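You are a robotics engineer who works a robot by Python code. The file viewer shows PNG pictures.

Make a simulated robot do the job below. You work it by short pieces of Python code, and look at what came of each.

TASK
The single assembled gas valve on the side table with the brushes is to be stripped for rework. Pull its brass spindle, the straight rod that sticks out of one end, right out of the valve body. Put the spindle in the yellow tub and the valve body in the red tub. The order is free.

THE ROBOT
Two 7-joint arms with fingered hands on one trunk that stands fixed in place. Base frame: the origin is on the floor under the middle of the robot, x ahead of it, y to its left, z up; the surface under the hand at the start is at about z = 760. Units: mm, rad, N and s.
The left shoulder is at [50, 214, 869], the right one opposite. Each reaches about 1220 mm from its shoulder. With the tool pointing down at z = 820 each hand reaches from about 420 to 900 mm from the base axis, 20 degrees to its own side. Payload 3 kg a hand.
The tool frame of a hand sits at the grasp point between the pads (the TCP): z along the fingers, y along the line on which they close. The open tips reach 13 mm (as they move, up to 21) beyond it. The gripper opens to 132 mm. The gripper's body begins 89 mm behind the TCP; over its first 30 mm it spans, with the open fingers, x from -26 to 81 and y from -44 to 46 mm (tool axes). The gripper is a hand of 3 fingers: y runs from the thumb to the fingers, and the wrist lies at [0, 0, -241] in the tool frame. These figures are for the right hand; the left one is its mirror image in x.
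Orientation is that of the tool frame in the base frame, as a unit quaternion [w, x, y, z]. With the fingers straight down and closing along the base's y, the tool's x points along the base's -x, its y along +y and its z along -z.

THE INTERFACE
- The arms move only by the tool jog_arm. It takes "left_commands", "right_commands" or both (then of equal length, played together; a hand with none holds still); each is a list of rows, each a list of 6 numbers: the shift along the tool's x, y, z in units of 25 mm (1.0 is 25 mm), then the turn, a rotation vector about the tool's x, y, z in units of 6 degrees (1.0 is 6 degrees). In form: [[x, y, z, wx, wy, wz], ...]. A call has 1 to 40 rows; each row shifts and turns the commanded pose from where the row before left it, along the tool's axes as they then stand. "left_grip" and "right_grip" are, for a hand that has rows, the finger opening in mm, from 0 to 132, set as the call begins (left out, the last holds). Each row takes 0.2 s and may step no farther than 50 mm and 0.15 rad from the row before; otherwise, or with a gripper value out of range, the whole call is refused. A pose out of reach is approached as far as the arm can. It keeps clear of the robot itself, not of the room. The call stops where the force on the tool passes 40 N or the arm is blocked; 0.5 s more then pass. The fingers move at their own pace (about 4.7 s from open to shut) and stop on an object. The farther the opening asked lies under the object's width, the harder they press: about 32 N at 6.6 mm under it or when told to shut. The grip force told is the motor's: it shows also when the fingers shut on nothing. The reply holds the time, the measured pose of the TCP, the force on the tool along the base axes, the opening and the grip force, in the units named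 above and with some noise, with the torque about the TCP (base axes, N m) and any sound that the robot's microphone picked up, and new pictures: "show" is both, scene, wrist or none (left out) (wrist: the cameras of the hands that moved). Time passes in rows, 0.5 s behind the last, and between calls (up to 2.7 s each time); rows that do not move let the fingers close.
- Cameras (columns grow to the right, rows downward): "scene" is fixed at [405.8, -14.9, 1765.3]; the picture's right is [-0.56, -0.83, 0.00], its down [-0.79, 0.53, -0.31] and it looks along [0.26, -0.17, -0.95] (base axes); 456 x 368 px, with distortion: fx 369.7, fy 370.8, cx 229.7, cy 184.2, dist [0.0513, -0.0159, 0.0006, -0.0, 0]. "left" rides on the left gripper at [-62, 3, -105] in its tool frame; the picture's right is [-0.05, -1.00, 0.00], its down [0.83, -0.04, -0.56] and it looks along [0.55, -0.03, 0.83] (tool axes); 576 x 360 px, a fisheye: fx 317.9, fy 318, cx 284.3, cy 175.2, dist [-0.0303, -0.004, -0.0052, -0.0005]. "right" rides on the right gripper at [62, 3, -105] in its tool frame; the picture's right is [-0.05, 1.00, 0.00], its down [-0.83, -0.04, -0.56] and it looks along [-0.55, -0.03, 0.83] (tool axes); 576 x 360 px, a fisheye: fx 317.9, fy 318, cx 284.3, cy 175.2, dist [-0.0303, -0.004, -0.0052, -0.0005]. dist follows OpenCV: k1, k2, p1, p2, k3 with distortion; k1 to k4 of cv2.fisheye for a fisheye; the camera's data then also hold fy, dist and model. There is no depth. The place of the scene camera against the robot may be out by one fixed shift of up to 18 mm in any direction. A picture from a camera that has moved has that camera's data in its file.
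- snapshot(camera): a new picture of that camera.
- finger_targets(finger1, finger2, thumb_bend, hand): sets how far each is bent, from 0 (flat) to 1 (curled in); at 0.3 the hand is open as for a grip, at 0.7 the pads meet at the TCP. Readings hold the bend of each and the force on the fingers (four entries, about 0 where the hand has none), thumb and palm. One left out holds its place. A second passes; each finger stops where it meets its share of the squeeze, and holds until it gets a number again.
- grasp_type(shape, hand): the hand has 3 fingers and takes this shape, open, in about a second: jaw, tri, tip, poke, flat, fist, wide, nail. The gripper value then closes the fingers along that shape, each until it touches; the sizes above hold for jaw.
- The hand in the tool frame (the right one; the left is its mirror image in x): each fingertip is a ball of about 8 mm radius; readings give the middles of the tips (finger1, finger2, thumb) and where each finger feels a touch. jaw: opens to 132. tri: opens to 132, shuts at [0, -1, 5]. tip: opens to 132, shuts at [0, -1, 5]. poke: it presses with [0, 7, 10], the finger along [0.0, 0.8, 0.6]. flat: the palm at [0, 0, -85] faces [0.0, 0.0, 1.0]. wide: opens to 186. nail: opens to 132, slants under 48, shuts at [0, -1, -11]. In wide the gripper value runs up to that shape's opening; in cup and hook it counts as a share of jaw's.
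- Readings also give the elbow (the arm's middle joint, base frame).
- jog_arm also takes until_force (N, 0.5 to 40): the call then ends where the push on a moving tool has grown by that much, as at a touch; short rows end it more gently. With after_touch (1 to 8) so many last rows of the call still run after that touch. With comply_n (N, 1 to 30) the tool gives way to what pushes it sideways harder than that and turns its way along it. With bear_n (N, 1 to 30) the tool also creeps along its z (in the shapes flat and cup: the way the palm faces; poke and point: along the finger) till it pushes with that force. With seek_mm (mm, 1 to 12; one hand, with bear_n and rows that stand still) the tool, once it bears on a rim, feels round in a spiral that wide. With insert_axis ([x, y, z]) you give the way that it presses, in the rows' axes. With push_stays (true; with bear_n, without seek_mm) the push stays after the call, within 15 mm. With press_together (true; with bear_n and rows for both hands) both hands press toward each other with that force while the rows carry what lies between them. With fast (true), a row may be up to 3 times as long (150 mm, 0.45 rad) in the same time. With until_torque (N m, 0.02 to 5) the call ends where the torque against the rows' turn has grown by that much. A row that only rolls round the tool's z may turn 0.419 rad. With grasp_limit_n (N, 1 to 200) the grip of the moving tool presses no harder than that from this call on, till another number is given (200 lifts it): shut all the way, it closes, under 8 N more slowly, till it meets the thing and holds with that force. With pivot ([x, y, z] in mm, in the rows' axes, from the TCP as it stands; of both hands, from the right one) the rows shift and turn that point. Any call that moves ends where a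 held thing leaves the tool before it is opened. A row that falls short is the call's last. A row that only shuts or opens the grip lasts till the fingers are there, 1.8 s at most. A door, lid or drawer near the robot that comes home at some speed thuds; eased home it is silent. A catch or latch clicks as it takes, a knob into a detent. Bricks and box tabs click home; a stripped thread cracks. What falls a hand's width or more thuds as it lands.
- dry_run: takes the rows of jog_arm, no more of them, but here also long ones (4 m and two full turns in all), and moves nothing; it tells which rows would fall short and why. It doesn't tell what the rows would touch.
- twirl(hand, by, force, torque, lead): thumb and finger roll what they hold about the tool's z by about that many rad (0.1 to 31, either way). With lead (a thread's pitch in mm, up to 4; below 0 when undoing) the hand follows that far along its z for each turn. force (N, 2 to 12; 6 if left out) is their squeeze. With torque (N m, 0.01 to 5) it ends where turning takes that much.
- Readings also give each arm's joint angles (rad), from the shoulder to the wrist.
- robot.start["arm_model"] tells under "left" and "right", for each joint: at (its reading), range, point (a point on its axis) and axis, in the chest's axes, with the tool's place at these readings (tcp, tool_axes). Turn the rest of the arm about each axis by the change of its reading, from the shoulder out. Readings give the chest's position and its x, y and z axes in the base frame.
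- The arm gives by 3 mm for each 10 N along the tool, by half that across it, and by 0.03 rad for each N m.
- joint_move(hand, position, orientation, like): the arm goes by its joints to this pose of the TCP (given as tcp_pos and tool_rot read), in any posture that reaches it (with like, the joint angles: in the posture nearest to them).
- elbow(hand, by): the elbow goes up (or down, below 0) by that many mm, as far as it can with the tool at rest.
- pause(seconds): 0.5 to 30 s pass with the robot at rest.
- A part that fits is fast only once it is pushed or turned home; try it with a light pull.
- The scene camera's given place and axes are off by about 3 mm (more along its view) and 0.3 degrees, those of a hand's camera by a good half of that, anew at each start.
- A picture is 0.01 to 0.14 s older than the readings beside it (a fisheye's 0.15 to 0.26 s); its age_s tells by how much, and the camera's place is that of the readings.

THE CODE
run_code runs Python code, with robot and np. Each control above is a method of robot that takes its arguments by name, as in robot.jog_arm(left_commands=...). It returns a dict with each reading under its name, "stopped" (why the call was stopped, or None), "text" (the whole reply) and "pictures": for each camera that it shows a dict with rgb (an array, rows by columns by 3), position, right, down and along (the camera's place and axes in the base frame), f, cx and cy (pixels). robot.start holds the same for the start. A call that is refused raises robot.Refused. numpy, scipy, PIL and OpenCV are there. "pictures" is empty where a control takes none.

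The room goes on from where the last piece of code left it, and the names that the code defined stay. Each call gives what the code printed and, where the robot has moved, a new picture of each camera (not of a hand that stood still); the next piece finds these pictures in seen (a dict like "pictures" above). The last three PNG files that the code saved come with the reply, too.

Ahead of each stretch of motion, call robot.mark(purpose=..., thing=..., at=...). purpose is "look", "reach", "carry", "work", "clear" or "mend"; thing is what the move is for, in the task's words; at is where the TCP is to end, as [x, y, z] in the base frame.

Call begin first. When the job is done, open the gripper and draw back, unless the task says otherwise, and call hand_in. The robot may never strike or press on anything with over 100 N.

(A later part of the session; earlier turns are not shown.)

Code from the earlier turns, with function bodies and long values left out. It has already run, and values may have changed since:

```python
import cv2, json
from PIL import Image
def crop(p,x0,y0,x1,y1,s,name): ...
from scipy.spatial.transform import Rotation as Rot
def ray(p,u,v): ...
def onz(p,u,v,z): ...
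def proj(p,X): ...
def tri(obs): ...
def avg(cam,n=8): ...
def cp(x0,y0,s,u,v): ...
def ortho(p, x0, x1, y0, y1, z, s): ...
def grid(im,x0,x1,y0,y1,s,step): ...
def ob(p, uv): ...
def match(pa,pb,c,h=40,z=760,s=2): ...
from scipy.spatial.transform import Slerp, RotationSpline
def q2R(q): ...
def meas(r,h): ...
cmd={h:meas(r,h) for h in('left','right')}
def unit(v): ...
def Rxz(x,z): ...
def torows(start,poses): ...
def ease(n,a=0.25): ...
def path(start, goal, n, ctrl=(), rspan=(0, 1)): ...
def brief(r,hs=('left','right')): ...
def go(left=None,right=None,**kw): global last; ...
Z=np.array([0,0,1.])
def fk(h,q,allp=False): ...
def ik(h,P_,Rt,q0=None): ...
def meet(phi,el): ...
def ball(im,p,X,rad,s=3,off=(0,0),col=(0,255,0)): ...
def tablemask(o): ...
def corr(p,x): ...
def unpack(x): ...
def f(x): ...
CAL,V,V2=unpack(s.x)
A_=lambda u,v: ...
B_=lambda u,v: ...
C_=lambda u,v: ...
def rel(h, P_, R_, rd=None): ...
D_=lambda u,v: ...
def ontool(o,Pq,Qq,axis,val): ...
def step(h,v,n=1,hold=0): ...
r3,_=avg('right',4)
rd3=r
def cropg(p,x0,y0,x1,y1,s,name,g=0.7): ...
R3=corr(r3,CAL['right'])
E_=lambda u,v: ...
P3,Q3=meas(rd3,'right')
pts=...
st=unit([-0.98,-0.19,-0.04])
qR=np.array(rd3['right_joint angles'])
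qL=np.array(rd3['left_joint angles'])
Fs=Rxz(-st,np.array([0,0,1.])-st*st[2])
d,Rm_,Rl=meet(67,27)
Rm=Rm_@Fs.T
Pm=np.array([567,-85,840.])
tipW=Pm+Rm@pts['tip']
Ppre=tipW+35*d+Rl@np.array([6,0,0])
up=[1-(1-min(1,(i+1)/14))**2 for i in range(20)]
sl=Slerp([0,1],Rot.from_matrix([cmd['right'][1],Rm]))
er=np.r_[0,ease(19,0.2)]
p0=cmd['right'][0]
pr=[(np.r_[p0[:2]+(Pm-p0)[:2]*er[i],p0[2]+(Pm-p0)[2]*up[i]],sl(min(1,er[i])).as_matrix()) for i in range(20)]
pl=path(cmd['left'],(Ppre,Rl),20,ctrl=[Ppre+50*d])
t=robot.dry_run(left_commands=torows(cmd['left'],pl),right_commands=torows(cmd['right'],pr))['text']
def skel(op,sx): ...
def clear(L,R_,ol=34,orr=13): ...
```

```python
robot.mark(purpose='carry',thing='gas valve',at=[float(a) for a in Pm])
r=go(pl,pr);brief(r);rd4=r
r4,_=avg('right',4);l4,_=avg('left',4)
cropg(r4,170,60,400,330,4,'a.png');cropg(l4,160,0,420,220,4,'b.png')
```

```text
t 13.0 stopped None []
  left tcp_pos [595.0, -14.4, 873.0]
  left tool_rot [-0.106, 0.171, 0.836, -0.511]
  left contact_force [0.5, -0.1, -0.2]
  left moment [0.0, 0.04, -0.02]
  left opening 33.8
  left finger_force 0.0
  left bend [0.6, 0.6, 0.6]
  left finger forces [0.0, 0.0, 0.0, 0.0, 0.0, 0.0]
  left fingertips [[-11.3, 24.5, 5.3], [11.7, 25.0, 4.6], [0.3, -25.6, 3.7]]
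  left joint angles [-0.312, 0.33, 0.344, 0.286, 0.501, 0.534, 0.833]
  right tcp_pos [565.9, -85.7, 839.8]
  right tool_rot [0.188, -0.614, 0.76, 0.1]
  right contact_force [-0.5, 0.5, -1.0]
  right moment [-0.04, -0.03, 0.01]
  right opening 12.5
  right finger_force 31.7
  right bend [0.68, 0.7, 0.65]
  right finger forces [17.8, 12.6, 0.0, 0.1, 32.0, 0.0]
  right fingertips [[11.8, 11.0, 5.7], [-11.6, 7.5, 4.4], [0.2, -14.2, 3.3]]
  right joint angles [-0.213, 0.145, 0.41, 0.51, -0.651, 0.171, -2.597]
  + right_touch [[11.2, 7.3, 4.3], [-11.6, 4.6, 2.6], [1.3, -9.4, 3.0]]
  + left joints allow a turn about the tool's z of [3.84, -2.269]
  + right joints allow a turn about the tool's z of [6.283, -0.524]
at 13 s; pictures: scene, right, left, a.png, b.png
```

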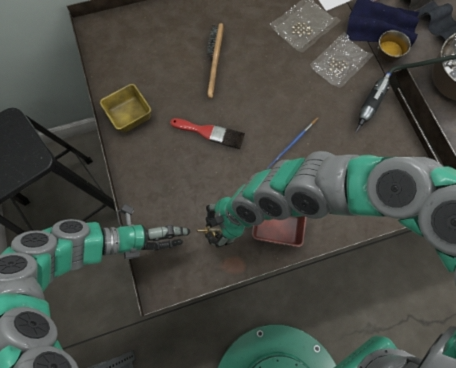

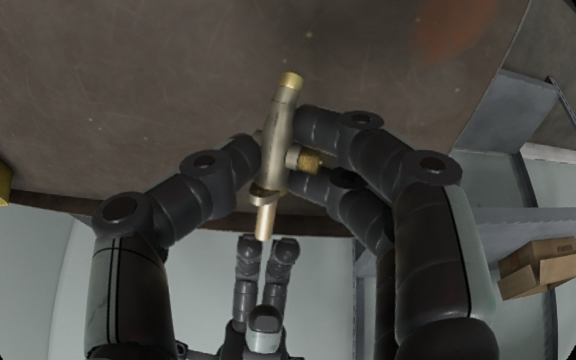

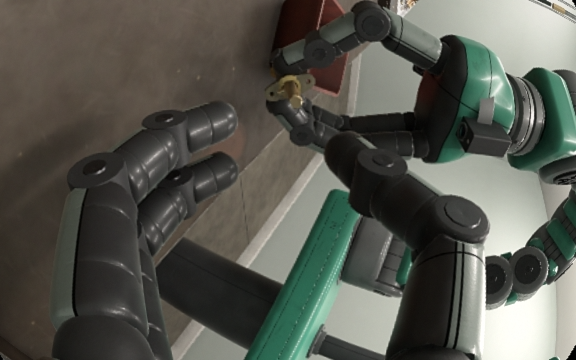

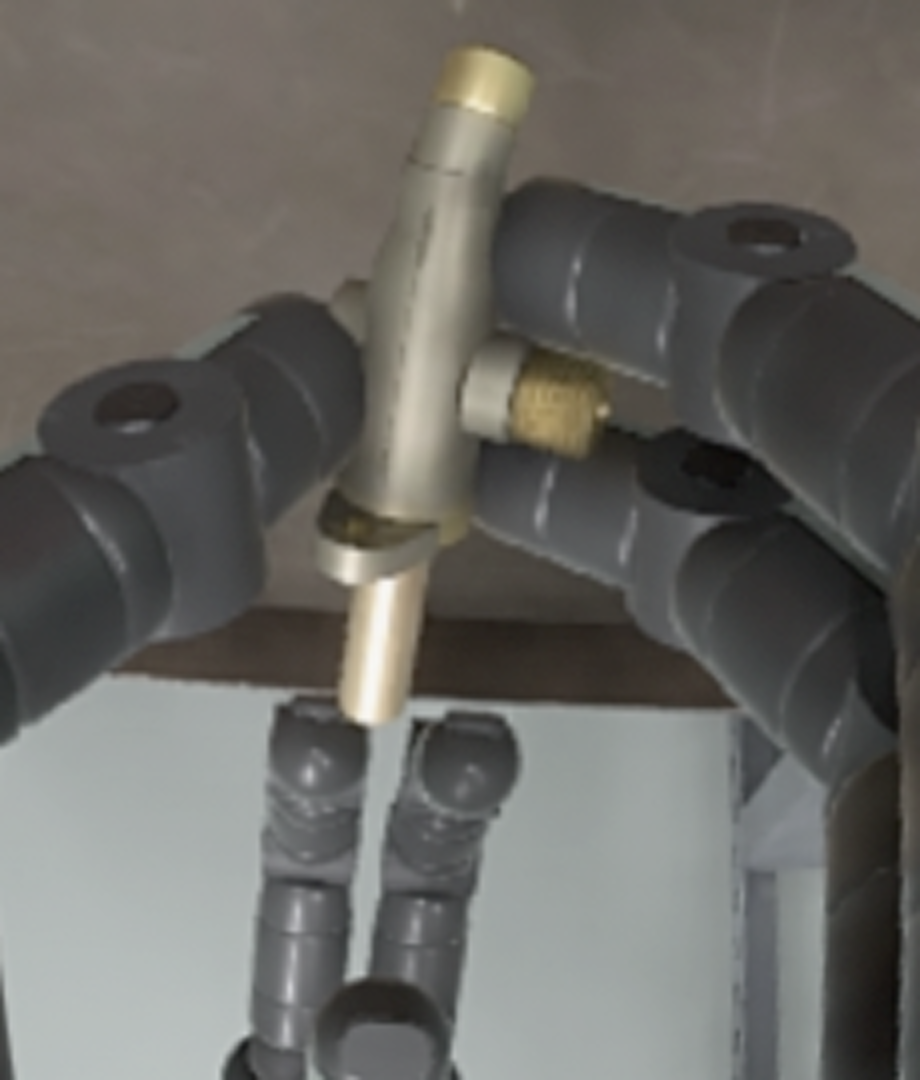

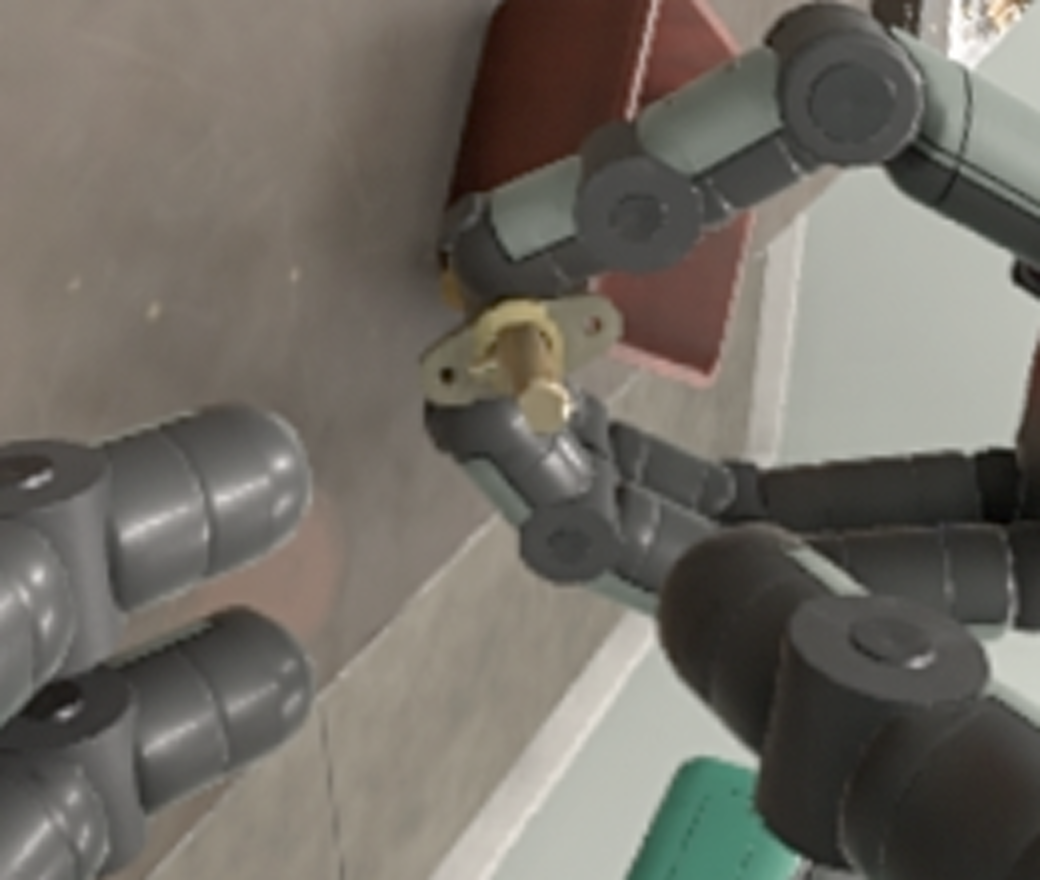

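```python
R4=corr(r4,CAL['right']);L4=corr(l4,CAL['left'])
F_=lambda u,v:(R4,*cp(170,60,4,u,v));G_=lambda u,v:(L4,*cp(160,0,4,u,v))
PL,QL=meas(rd4,'left');PR,QR=meas(rd4,'right')
W={}
for n,o in dict(tip=[F_(374,706),G_(547,407)],f1=[F_(317,760),G_(240,474)],f2=[F_(468,765),G_(248,670)],th=[F_(381,1040),G_(738,602)],ear=[F_(350,578),G_(615,320)]).items():
    X,e=tri(o);W[n]=X;print(n,X,e,'L',QL.T@(X-PL),'R',QR.T@(X-PR))
# spindle plane seen from the right camera
o,a=ray(*F_(375,700));_,b=ray(*F_(391,585));_,c=ray(*F_(413,470));_,c2=ray(*F_(432,280))
for bb in(b,c,c2):
    n_=unit(np.cross(a,bb));ol,dl=ray(*G_(517,347));X=ol+dl*((o-ol)@n_)/(dl@n_)
    ol,dl=ray(*G_(547,407));X2=ol+dl*((o-ol)@n_)/(dl@n_)
    print('root L',QL.T@(X-PL),'tip L',QL.T@(X2-PL),'dir',QL.T@unit(X-X2),np.linalg.norm(X-X2),'rootR',QR.T@(X-PR))
cropg(l4,255,60,325,125,14,'a.png');cropg(r4,235,165,305,250,12,'b.png',1.0)
```

```text
tip [584.46 -54.47 861.06] [0.3, 0.3] L [-6.13 -8.06 41.91] R [-39.91 -12.64  -4.35]
f1 [609.49 -12.05 852.11] [0.3, 0.3] L [-12.45  22.16   2.5 ] R [-78.64 -26.65  24.11]
f2 [588.19  -4.24 850.86] [0.1, 0.1] L [10.21 22.77  4.17] R [-81.39  -4.1   24.77]
th [590.27 -28.23 895.29] [0.4, 0.4] L [ -1.05 -26.49   2.81] R [-78.43 -15.05 -24.48]
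ear [577.96 -80.89 858.69] [0.2, 0.2] L [-10.57 -18.18  66.89] R [-14.14 -12.11 -13.37]
root L [-6.29 -4.72 64.17] tip L [-6.37 -8.08 40.48] dir [0.   0.14 0.99] 23.926205932357483 rootR [-18.21  -8.53  -0.04]
root L [-5.83 -4.76 65.59] tip L [-6.41 -8.08 40.35] dir [0.02 0.13 0.99] 25.45601158733754 rootR [-16.91  -7.81  -0.02]
root L [-6.41 -4.7  63.79] tip L [-6.35 -8.09 40.52] dir [-0.    0.14  0.99] 23.522428267703535 rootR [-18.56  -8.72  -0.05]
at 13 s; pictures: a.png, b.png
```

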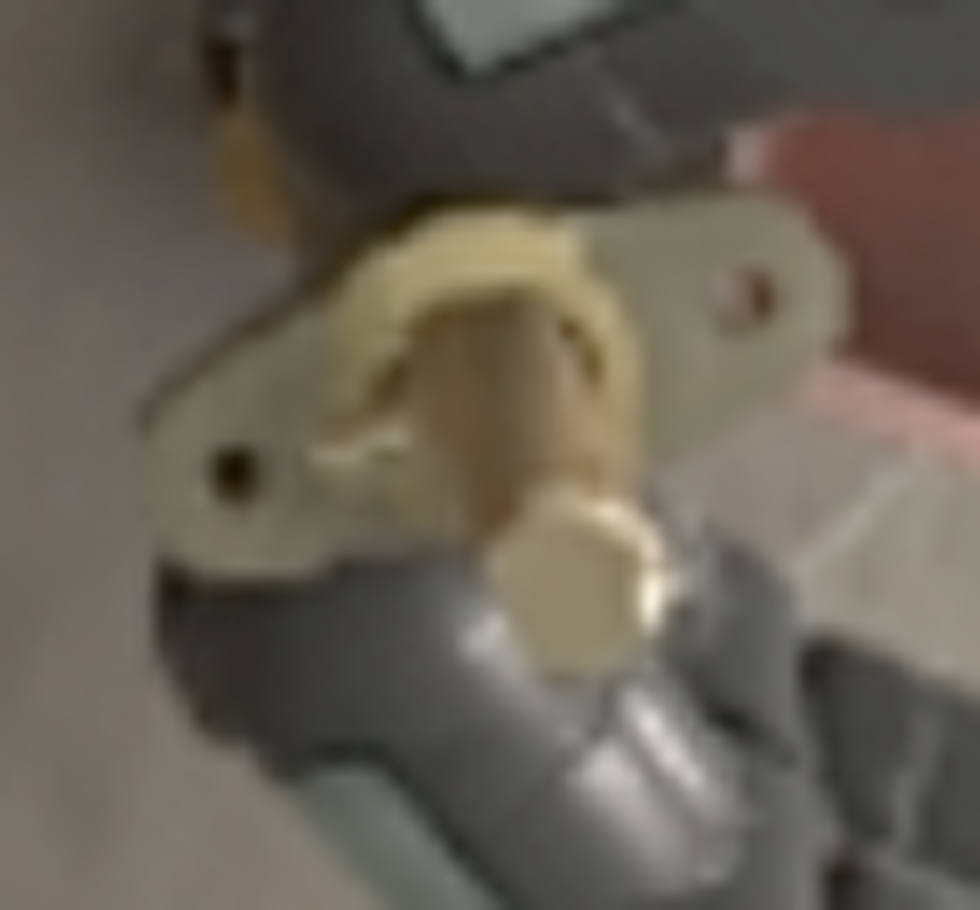

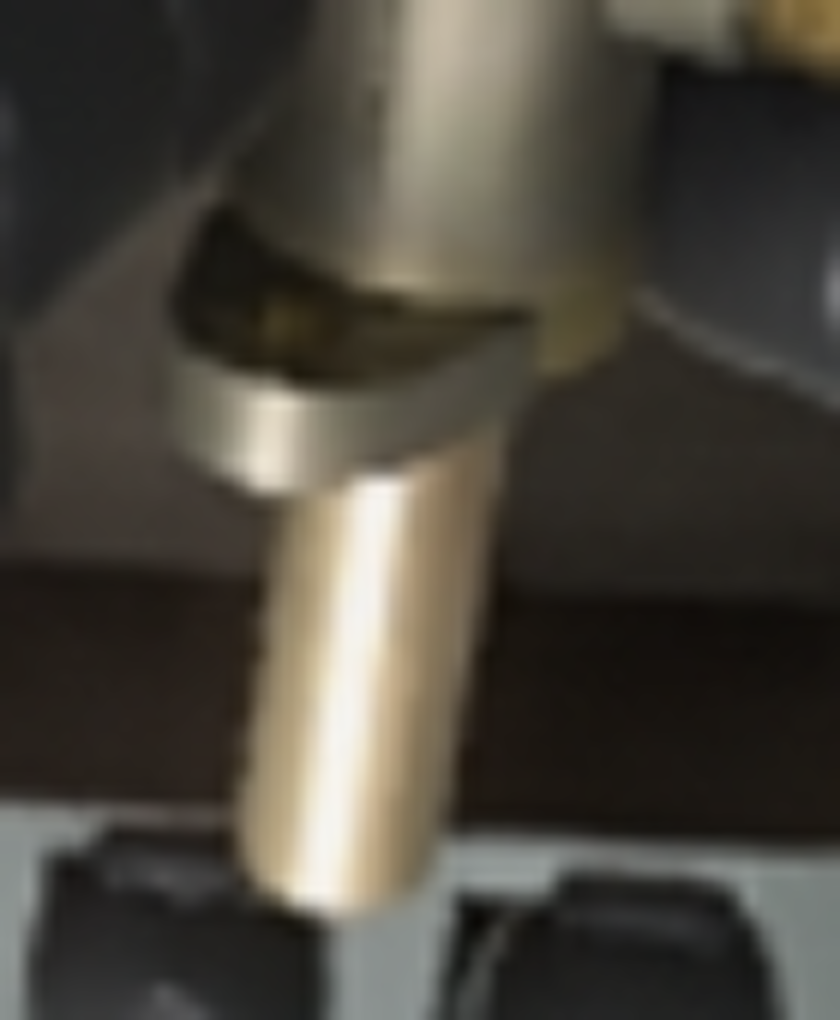

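```python
dS=QL@unit([0.005,0.135,0.99]);tipW=PL+QL@np.array([-6.3,-8.07,41.0])
pinch=tipW+11.5*dS
QLg=Rxz(QL[:,0],dS);PLg=pinch-QLg@np.array([-6.9,-1.6,3.0])
print(PLg,clear((PLg,QLg),(PR,QR),20),clear((PLg,QLg),(PR,QR),2))
robot.mark(purpose='reach',thing='brass spindle',at=[float(a) for a in PLg])
g=rel('left',PLg,QLg)
r=go(left=path(cmd['left'],g,7,ctrl=[g[0]-25*dS],rspan=(0,0.7)),left_grip=20);brief(r);rd5=r
r5,_=avg('right',4);l5,_=avg('left',4)
cropg(r5,200,140,350,290,7,'a.png');cropg(l5,210,60,370,210,7,'b.png')
```

```text
[576.16 -56.6  855.36] 6.914549416049677 2.6259810378545616
t 14.6 stopped None []
  left tcp_pos [575.2, -57.3, 856.5]
  left tool_rot [-0.094, 0.179, 0.867, -0.456]
  left contact_force [-0.2, 0.9, 0.2]
  left moment [-0.02, 0.01, 0.0]
  left opening 21.5
  left finger_force 0.1
  left bend [0.64, 0.64, 0.63]
  left finger forces [0.0, 0.0, 0.0, 0.1, 0.0, 0.0]
  left fingertips [[-11.2, 18.2, 5.4], [11.9, 18.4, 4.6], [-0.8, -19.4, 3.7]]
  left joint angles [-0.335, 0.302, 0.298, 0.333, 0.485, 0.454, 0.862]
  right tcp_pos [565.8, -85.5, 839.8]
  right tool_rot [0.188, -0.615, 0.76, 0.1]
  right contact_force [0.4, 0.1, -0.3]
  right moment [0.02, 0.01, 0.01]
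  right opening 12.5
  right finger_force 32.2
  right bend [0.68, 0.7, 0.65]
  right finger forces [17.7, 12.6, 0.0, 0.0, 32.1, 0.0]
  right fingertips [[11.8, 11.0, 5.7], [-11.6, 7.5, 4.4], [0.2, -14.2, 3.3]]
  right joint angles [-0.213, 0.143, 0.41, 0.51, -0.651, 0.171, -2.595]
  + right_touch [[10.6, 6.3, 4.4], [-11.5, 3.8, 2.8], [0.3, -9.8, 3.1]]
  + left joints allow a turn about the tool's z of [4.014, -2.269]
at 15 s; pictures: scene, left, a.png, b.png
```

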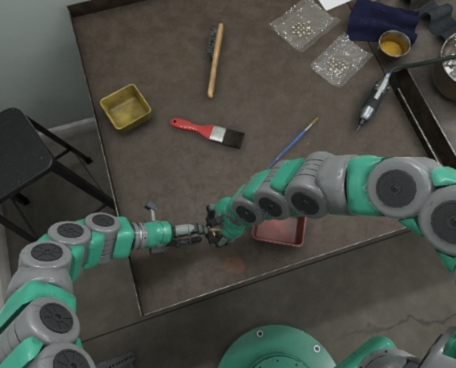

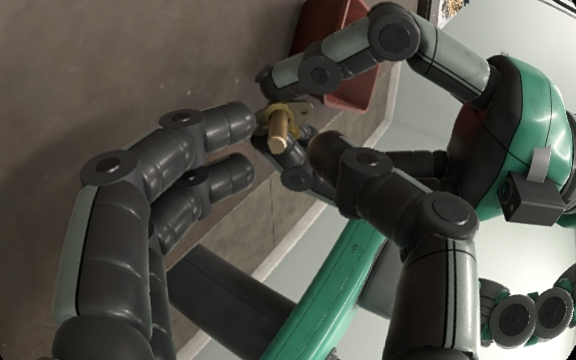

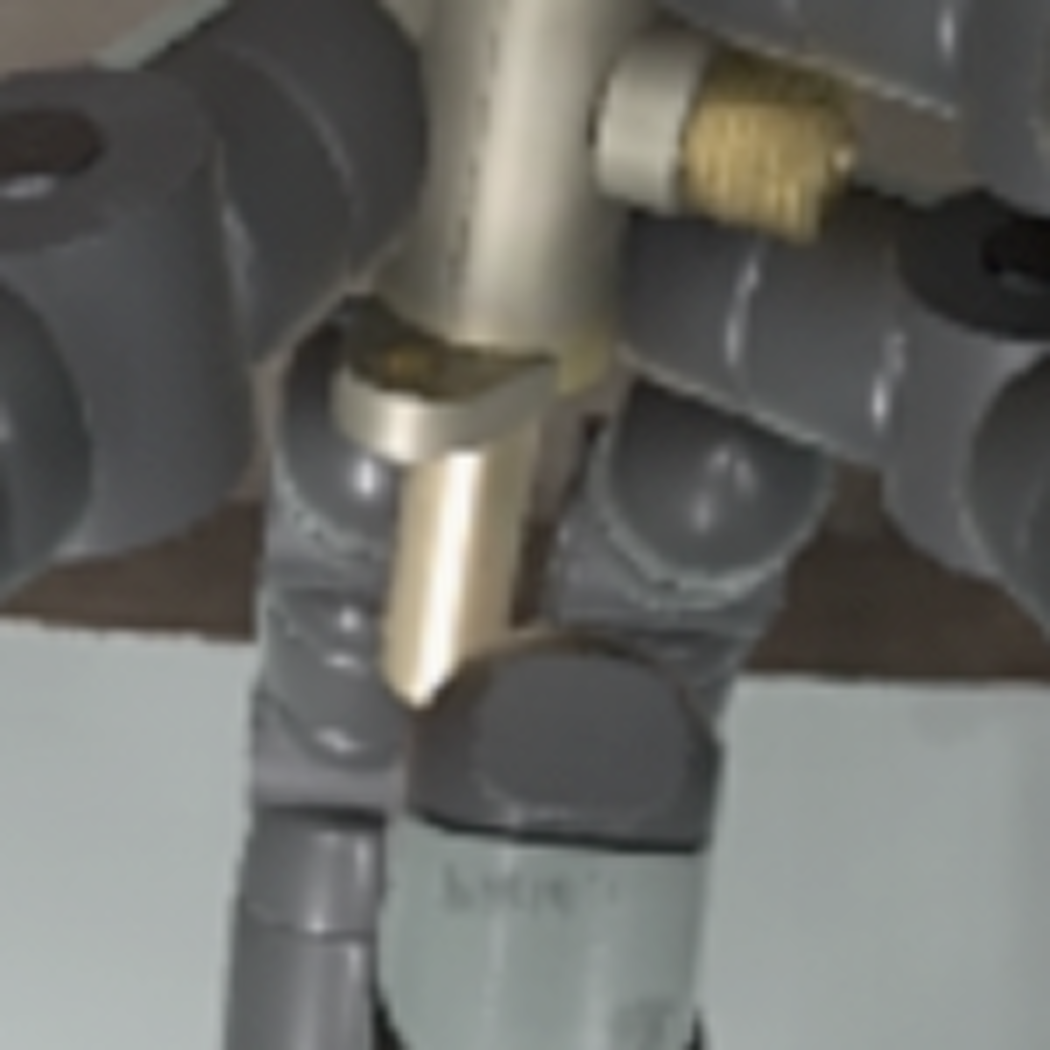

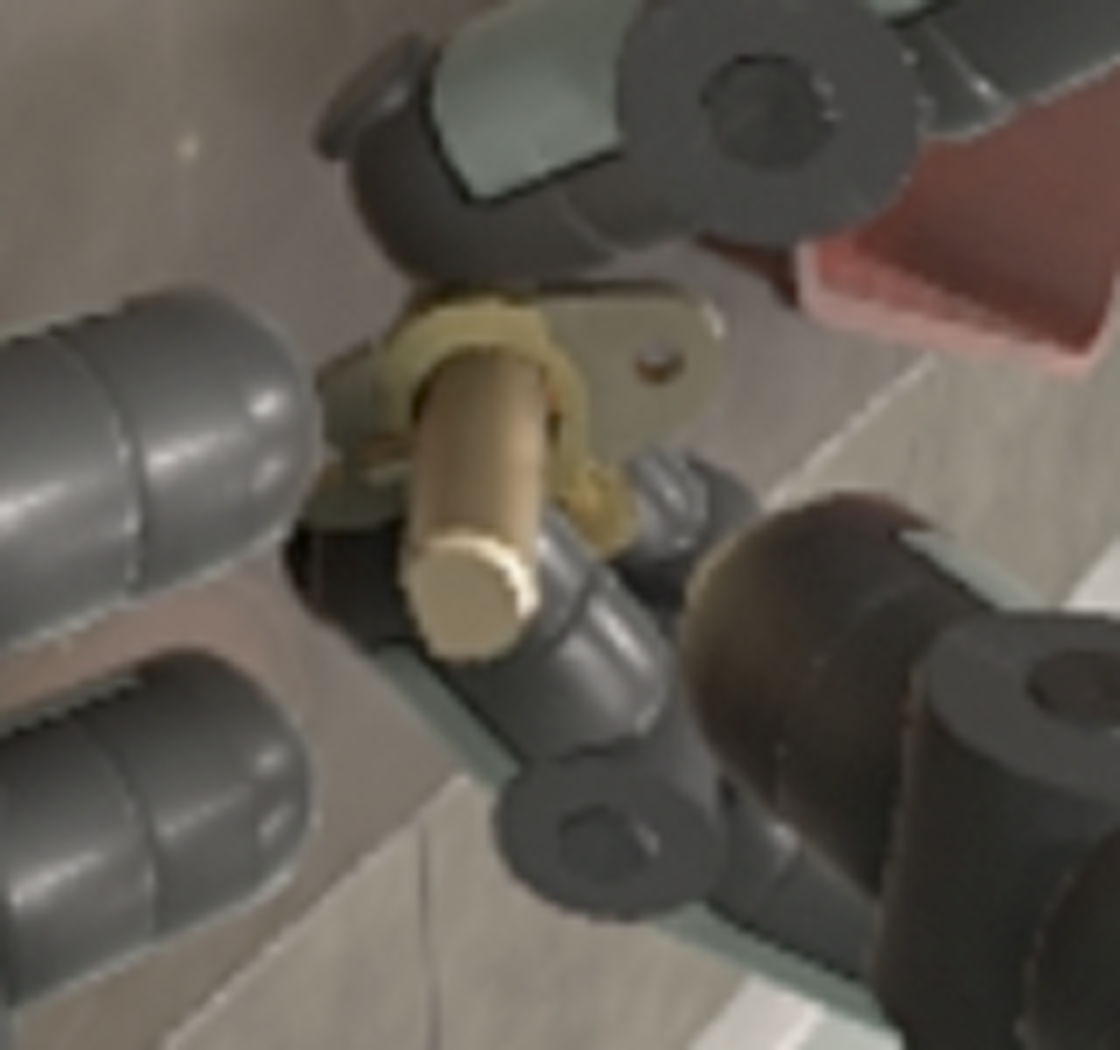

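```python
R5=corr(r5,CAL['right']);L5=corr(l5,CAL['left'])
H_=lambda u,v:(R5,*cp(200,140,7,u,v));I_=lambda u,v:(L5,*cp(210,60,7,u,v))
PL,QL=meas(rd5,'left');PR,QR=meas(rd5,'right')
for n,o in dict(tip=[H_(444,680),I_(472,597)],f1=[H_(392,442),I_(183,425)],f2=[H_(715,478),I_(183,777)],th=[H_(563,785),I_(838,648)]).items():
    X,e=tri(o);W[n]=X;print(n,e,'L',QL.T@(X-PL),'R',QR.T@(X-PR))
o,a=ray(*H_(446,660));_,b=ray(*H_(468,470));n_=unit(np.cross(a,b))
ol,dl=ray(*I_(484,418));X=ol+dl*((o-ol)@n_)/(dl@n_);ol,dl=ray(*I_(470,597));X2=ol+dl*((o-ol)@n_)/(dl@n_)
print(QL.T@(X-PL),QL.T@(X2-PL),QL.T@unit(X-X2))
```

```text
tip [0.8, 0.8] L [-8.09  1.82 -8.86] R [-41.01 -13.82  -2.62]
f1 [0.7, 0.7] L [-13.06  17.29  -0.51] R [-34.59 -17.65  14.05]
f2 [1.0, 1.0] L [ 9.22 17.6  -0.28] R [-38.76   4.23  14.45]
th [0.8, 0.8] L [ -1.75 -18.3   -0.87] R [-31.13  -5.34 -21.04]
[-7.85  1.84 15.29] [-7.51  2.19 -6.31] [-0.02 -0.02  1.  ]
at 15 s; pictures: none, as the robot has not moved
```

```python
r=go(left=step('left',[0,1.6,3.0],1,7),left_grip=0);brief(r);rd6=r
r6,_=avg('right',4);l6,_=avg('left',4)
cropg(r6,200,140,350,290,7,'a.png');cropg(l6,210,60,370,210,7,'b.png')
```

```text
t 16.7 stopped None []
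  left tcp_pos [575.1, -56.5, 854.5]
  left tool_rot [-0.093, 0.178, 0.868, -0.455]
  left contact_force [1.8, 1.3, 0.4]
  left moment [0.06, 0.03, 0.05]
  left opening 0.1
  left finger_force 32.2
  left bend [0.74, 0.75, 0.76]
  left finger forces [0.0, 0.1, 0.0, 0.0, 0.1, 0.0]
  left fingertips [[-12.2, 0.1, 1.9], [12.4, -0.9, -0.8], [-0.5, 5.8, -2.3]]
  left joint angles [-0.337, 0.304, 0.298, 0.333, 0.487, 0.45, 0.859]
  right tcp_pos [567.5, -86.2, 842.8]
  right tool_rot [0.189, -0.614, 0.759, 0.101]
  right contact_force [-1.9, -1.0, 2.7]
  right moment [0.09, -0.05, -0.01]
  right opening 11.7
  right finger_force 32.0
  right bend [0.68, 0.71, 0.65]
  right finger forces [19.1, 13.8, 0.0, 0.0, 33.8, 0.0]
  right fingertips [[12.2, 12.6, 4.6], [-11.6, 7.0, 4.4], [0.2, -14.6, 2.8]]
  right joint angles [-0.209, 0.143, 0.412, 0.511, -0.653, 0.173, -2.599]
  + left_mean force [-0.1, 0.39, 0.13]
  + right_mean force [0.28, -0.43, 0.31]
  + right_touch [[11.3, 7.2, 4.1], [-13.6, 2.6, 4.6], [1.2, -9.5, 2.3]]
  + left joints allow a turn about the tool's z of [4.014, -2.269]
at 17 s; pictures: scene, left, a.png, b.png
```

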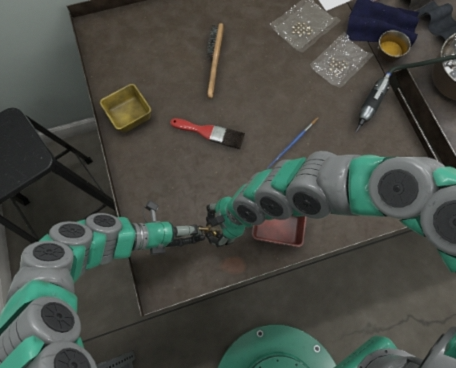

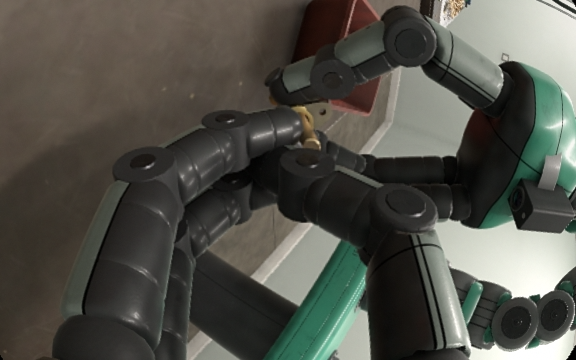

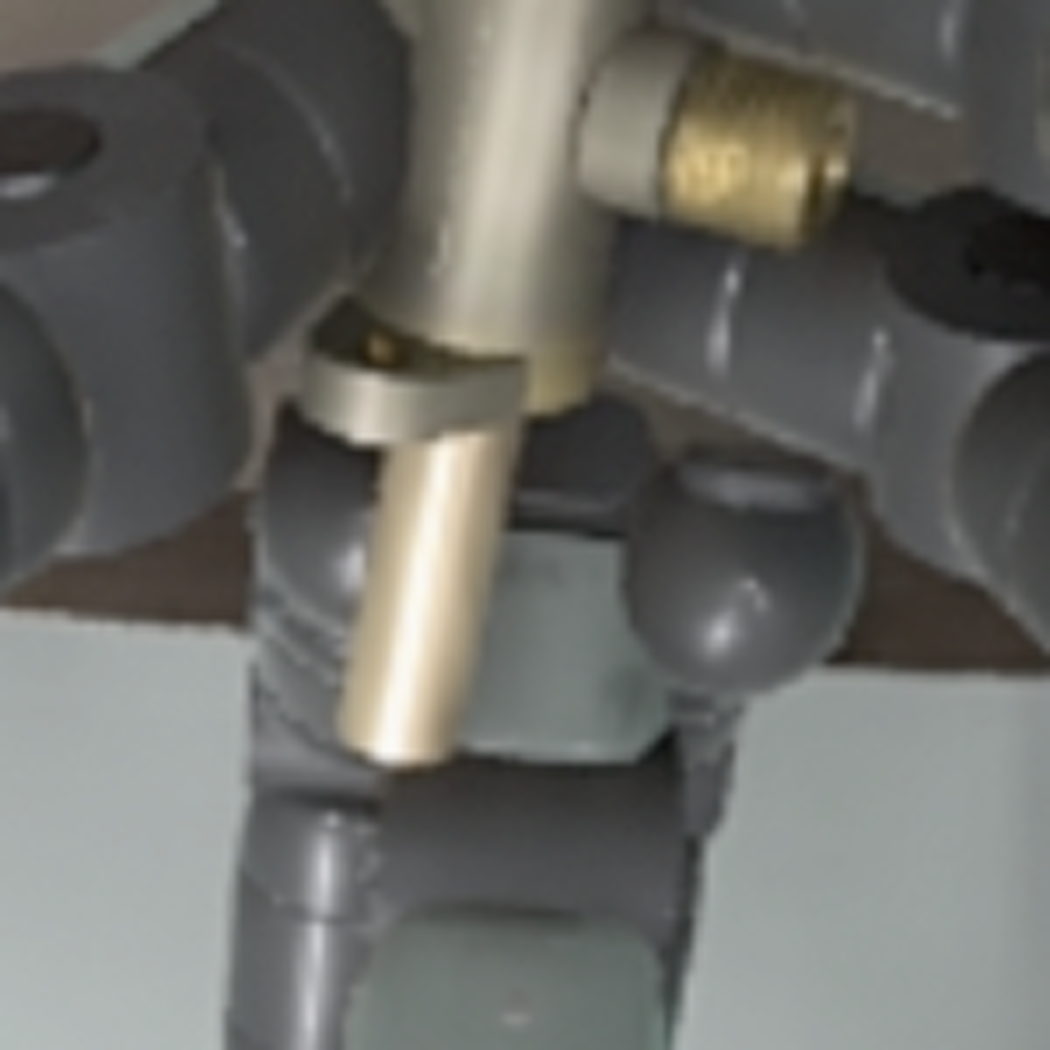

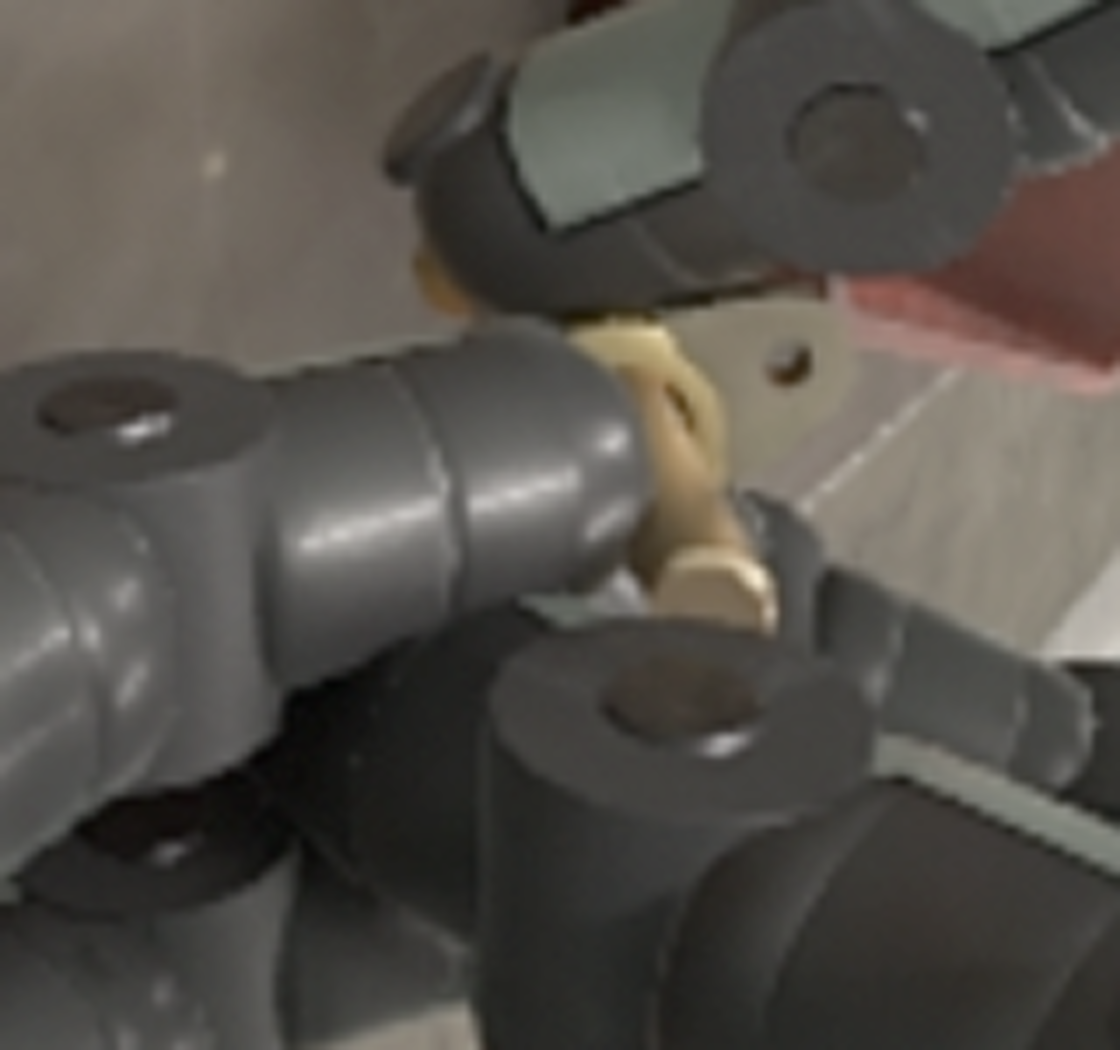

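```python
r=robot.pause(seconds=0.5);last=r;brief(r);rd6=r
r6,_=avg('right',4);l6,_=avg('left',4)
def overlay(p,rd,cam,box,s,name,extra=()):
    q=corr(p,CAL[cam]);x0,y0,x1,y1=box
    im=cv2.resize(np.clip((p['rgb'][y0:y1,x0:x1]/255.)**0.65*255,0,255).astype(np.uint8),None,fx=s,fy=s,interpolation=cv2.INTER_CUBIC)
    for h,col in(('left',(0,255,0)),('right',(0,200,255))):
        P_,Q_=meas(rd,h)
        for k,rad in zip(rd[h+'_fingertips'],(7.5,7.5,8.5)): ball(im,q,P_+Q_@np.array(k),rad,s,(x0,y0),col)
        for k in rd.get(h+'_touch') or []:
            if k is not None and len(k)==3: ball(im,q,P_+Q_@np.array(k),0.5,s,(x0,y0),(255,0,0))
    for X in extra: ball(im,q,X,0.5,s,(x0,y0),(255,0,255))
    Image.fromarray(im).save(name)
overlay(r6,rd6,'right',(200,60,350,290),5,'a.png');overlay(l6,rd6,'left',(210,60,370,230),6,'b.png')
```

```text
t 17.2 stopped None []
  left tcp_pos [575.0, -56.6, 854.7]
  left tool_rot [-0.094, 0.179, 0.867, -0.455]
  left contact_force [2.1, 1.2, -3.7]
  left moment [0.03, 0.03, 0.02]
  left opening 0.1
  left finger_force 32.2
  left bend [0.74, 0.75, 0.74]
  left finger forces [0.0, 0.0, 0.0, 0.0, 0.1, 0.0]
  left fingertips [[-12.2, 0.1, 1.9], [11.5, -0.7, 0.9], [-0.5, 5.8, -2.3]]
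  left joint angles [-0.337, 0.304, 0.298, 0.333, 0.487, 0.45, 0.859]
  right tcp_pos [567.6, -86.3, 842.7]
  right tool_rot [0.189, -0.614, 0.759, 0.101]
  right contact_force [-1.2, -1.7, 2.8]
  right moment [0.08, -0.07, -0.02]
  right opening 11.7
  right finger_force 32.1
  right bend [0.68, 0.71, 0.65]
  right finger forces [19.1, 13.6, 0.0, 0.0, 33.7, 0.0]
  right fingertips [[12.2, 12.6, 4.6], [-11.6, 7.0, 4.4], [0.2, -14.6, 2.8]]
  right joint angles [-0.209, 0.143, 0.412, 0.511, -0.653, 0.173, -2.599]
  + left_mean force [0.86, 2.2, -0.18]
  + right_mean force [-1.0, -1.9, 2.69]
  + right_touch [[11.7, 6.9, 4.6], [-14.1, 2.6, 3.7], [0.8, -10.6, 2.9]]
at 17 s; pictures: scene, a.png, b.png
```

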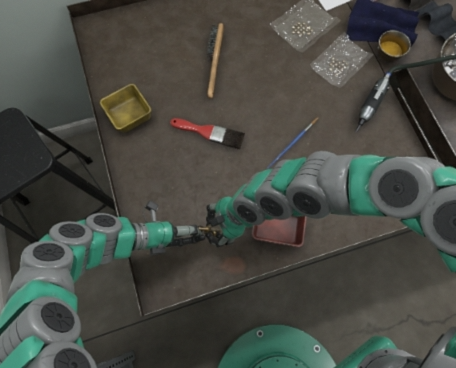

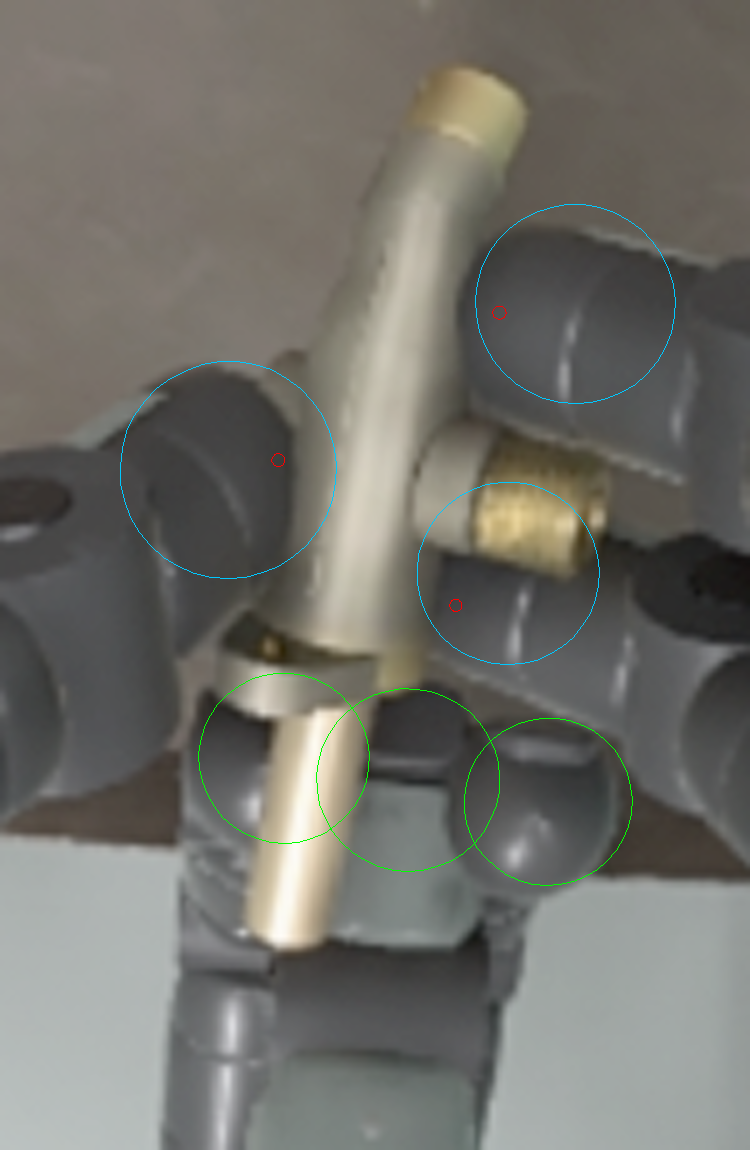

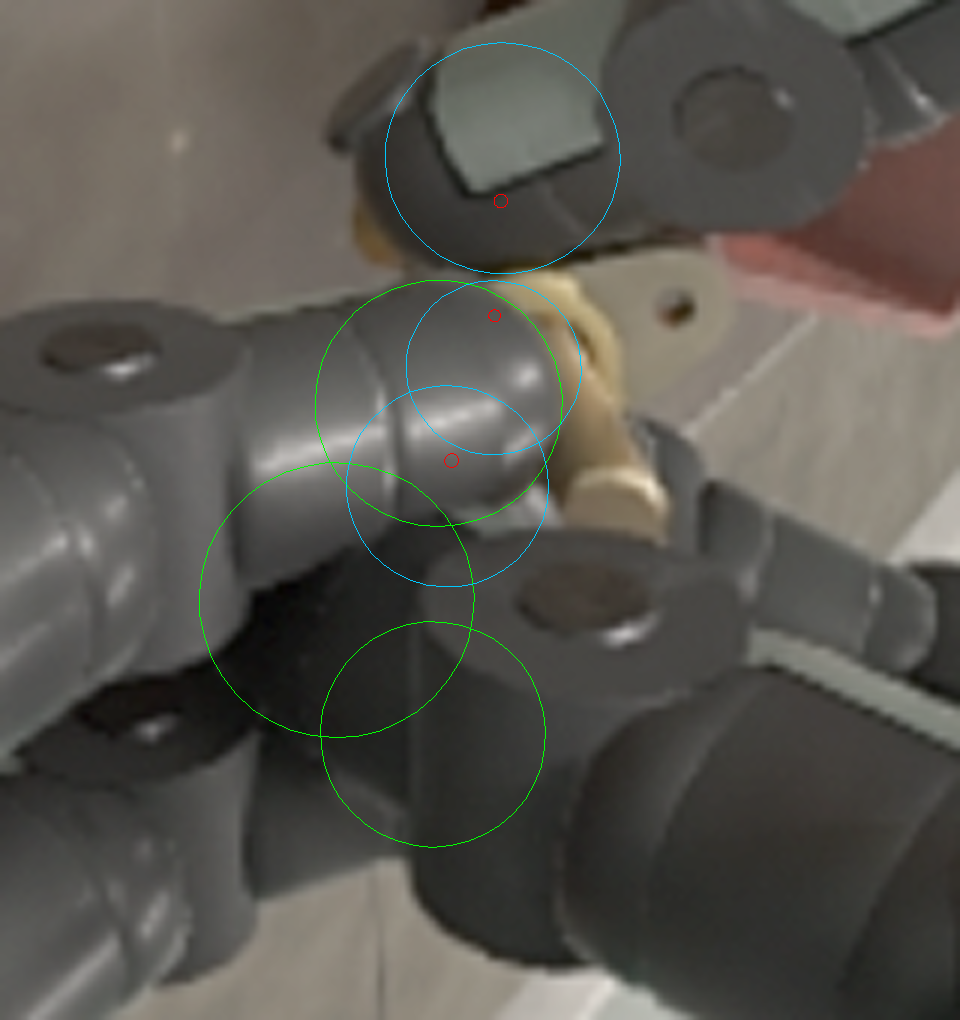

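```python
R6=corr(r6,CAL['right']);L6=corr(l6,CAL['left'])
J_=lambda u,v:(R6,*cp(200,60,5,u,v));K_=lambda u,v:(L6,*cp(210,60,6,u,v))
PL,QL=meas(rd6,'left');PR,QR=meas(rd6,'right')
for n,o in dict(tip=[J_(287,937),K_(616,515)],earhole=[J_(270,678),K_(676,308)]).items():
    X,e=tri(o);print(n,e,'L',QL.T@(X-PL),'R',QR.T@(X-PR))
print('f1 joint',ontool(K_(90,350),PL,QL,0,-21.5),'thumb joint',ontool(K_(585,598),PL,QL,0,-11))
P5,Q5=meas(rd5,'left')
print('at .64: f1 joint',ontool((L5,181,117),P5,Q5,0,-21.5),ontool((L5,109,164),P5,Q5,0,-22.5),'thumb',ontool((L5,365,158),P5,Q5,0,-11),ontool((L5,452,210),P5,Q5,0,-12))
print('F in left',QL.T@np.array(rd6['right_mean force']),'M',QR.T@np.array(rd6['right_moment']),QR.T@np.array(rd6['right_mean force']))
r6b,_=avg('right',12);l6b,_=avg('left',12)
cropg(r6b,228,180,330,270,11,'a.png',0.5);cropg(l6b,250,65,340,165,11,'b.png',0.5);cropg(r4,225,225,310,345,9,'c.png',0.5)
```

```text
tip [0.5, 0.5] L [-10.61 -10.17  -9.55] R [-38.26 -13.32  -9.92]
earhole [0.6, 0.6] L [-13.52 -15.91  17.8 ] R [-10.3  -10.73 -10.9 ]
f1 joint [-21.5   18.55 -13.14] thumb joint [-11.    -7.65 -18.52]
at .64: f1 joint [-21.5   32.82 -15.88] [-22.5   43.32 -46.14] thumb [-11.   -26.49 -18.38] [-12.   -46.52 -45.44]
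F in left [ 0.17 -3.43  0.23] M [ 0.06 -0.09  0.  ] [ 0.77  0.33 -3.34]
at 17 s; pictures: a.png, b.png, c.png
```

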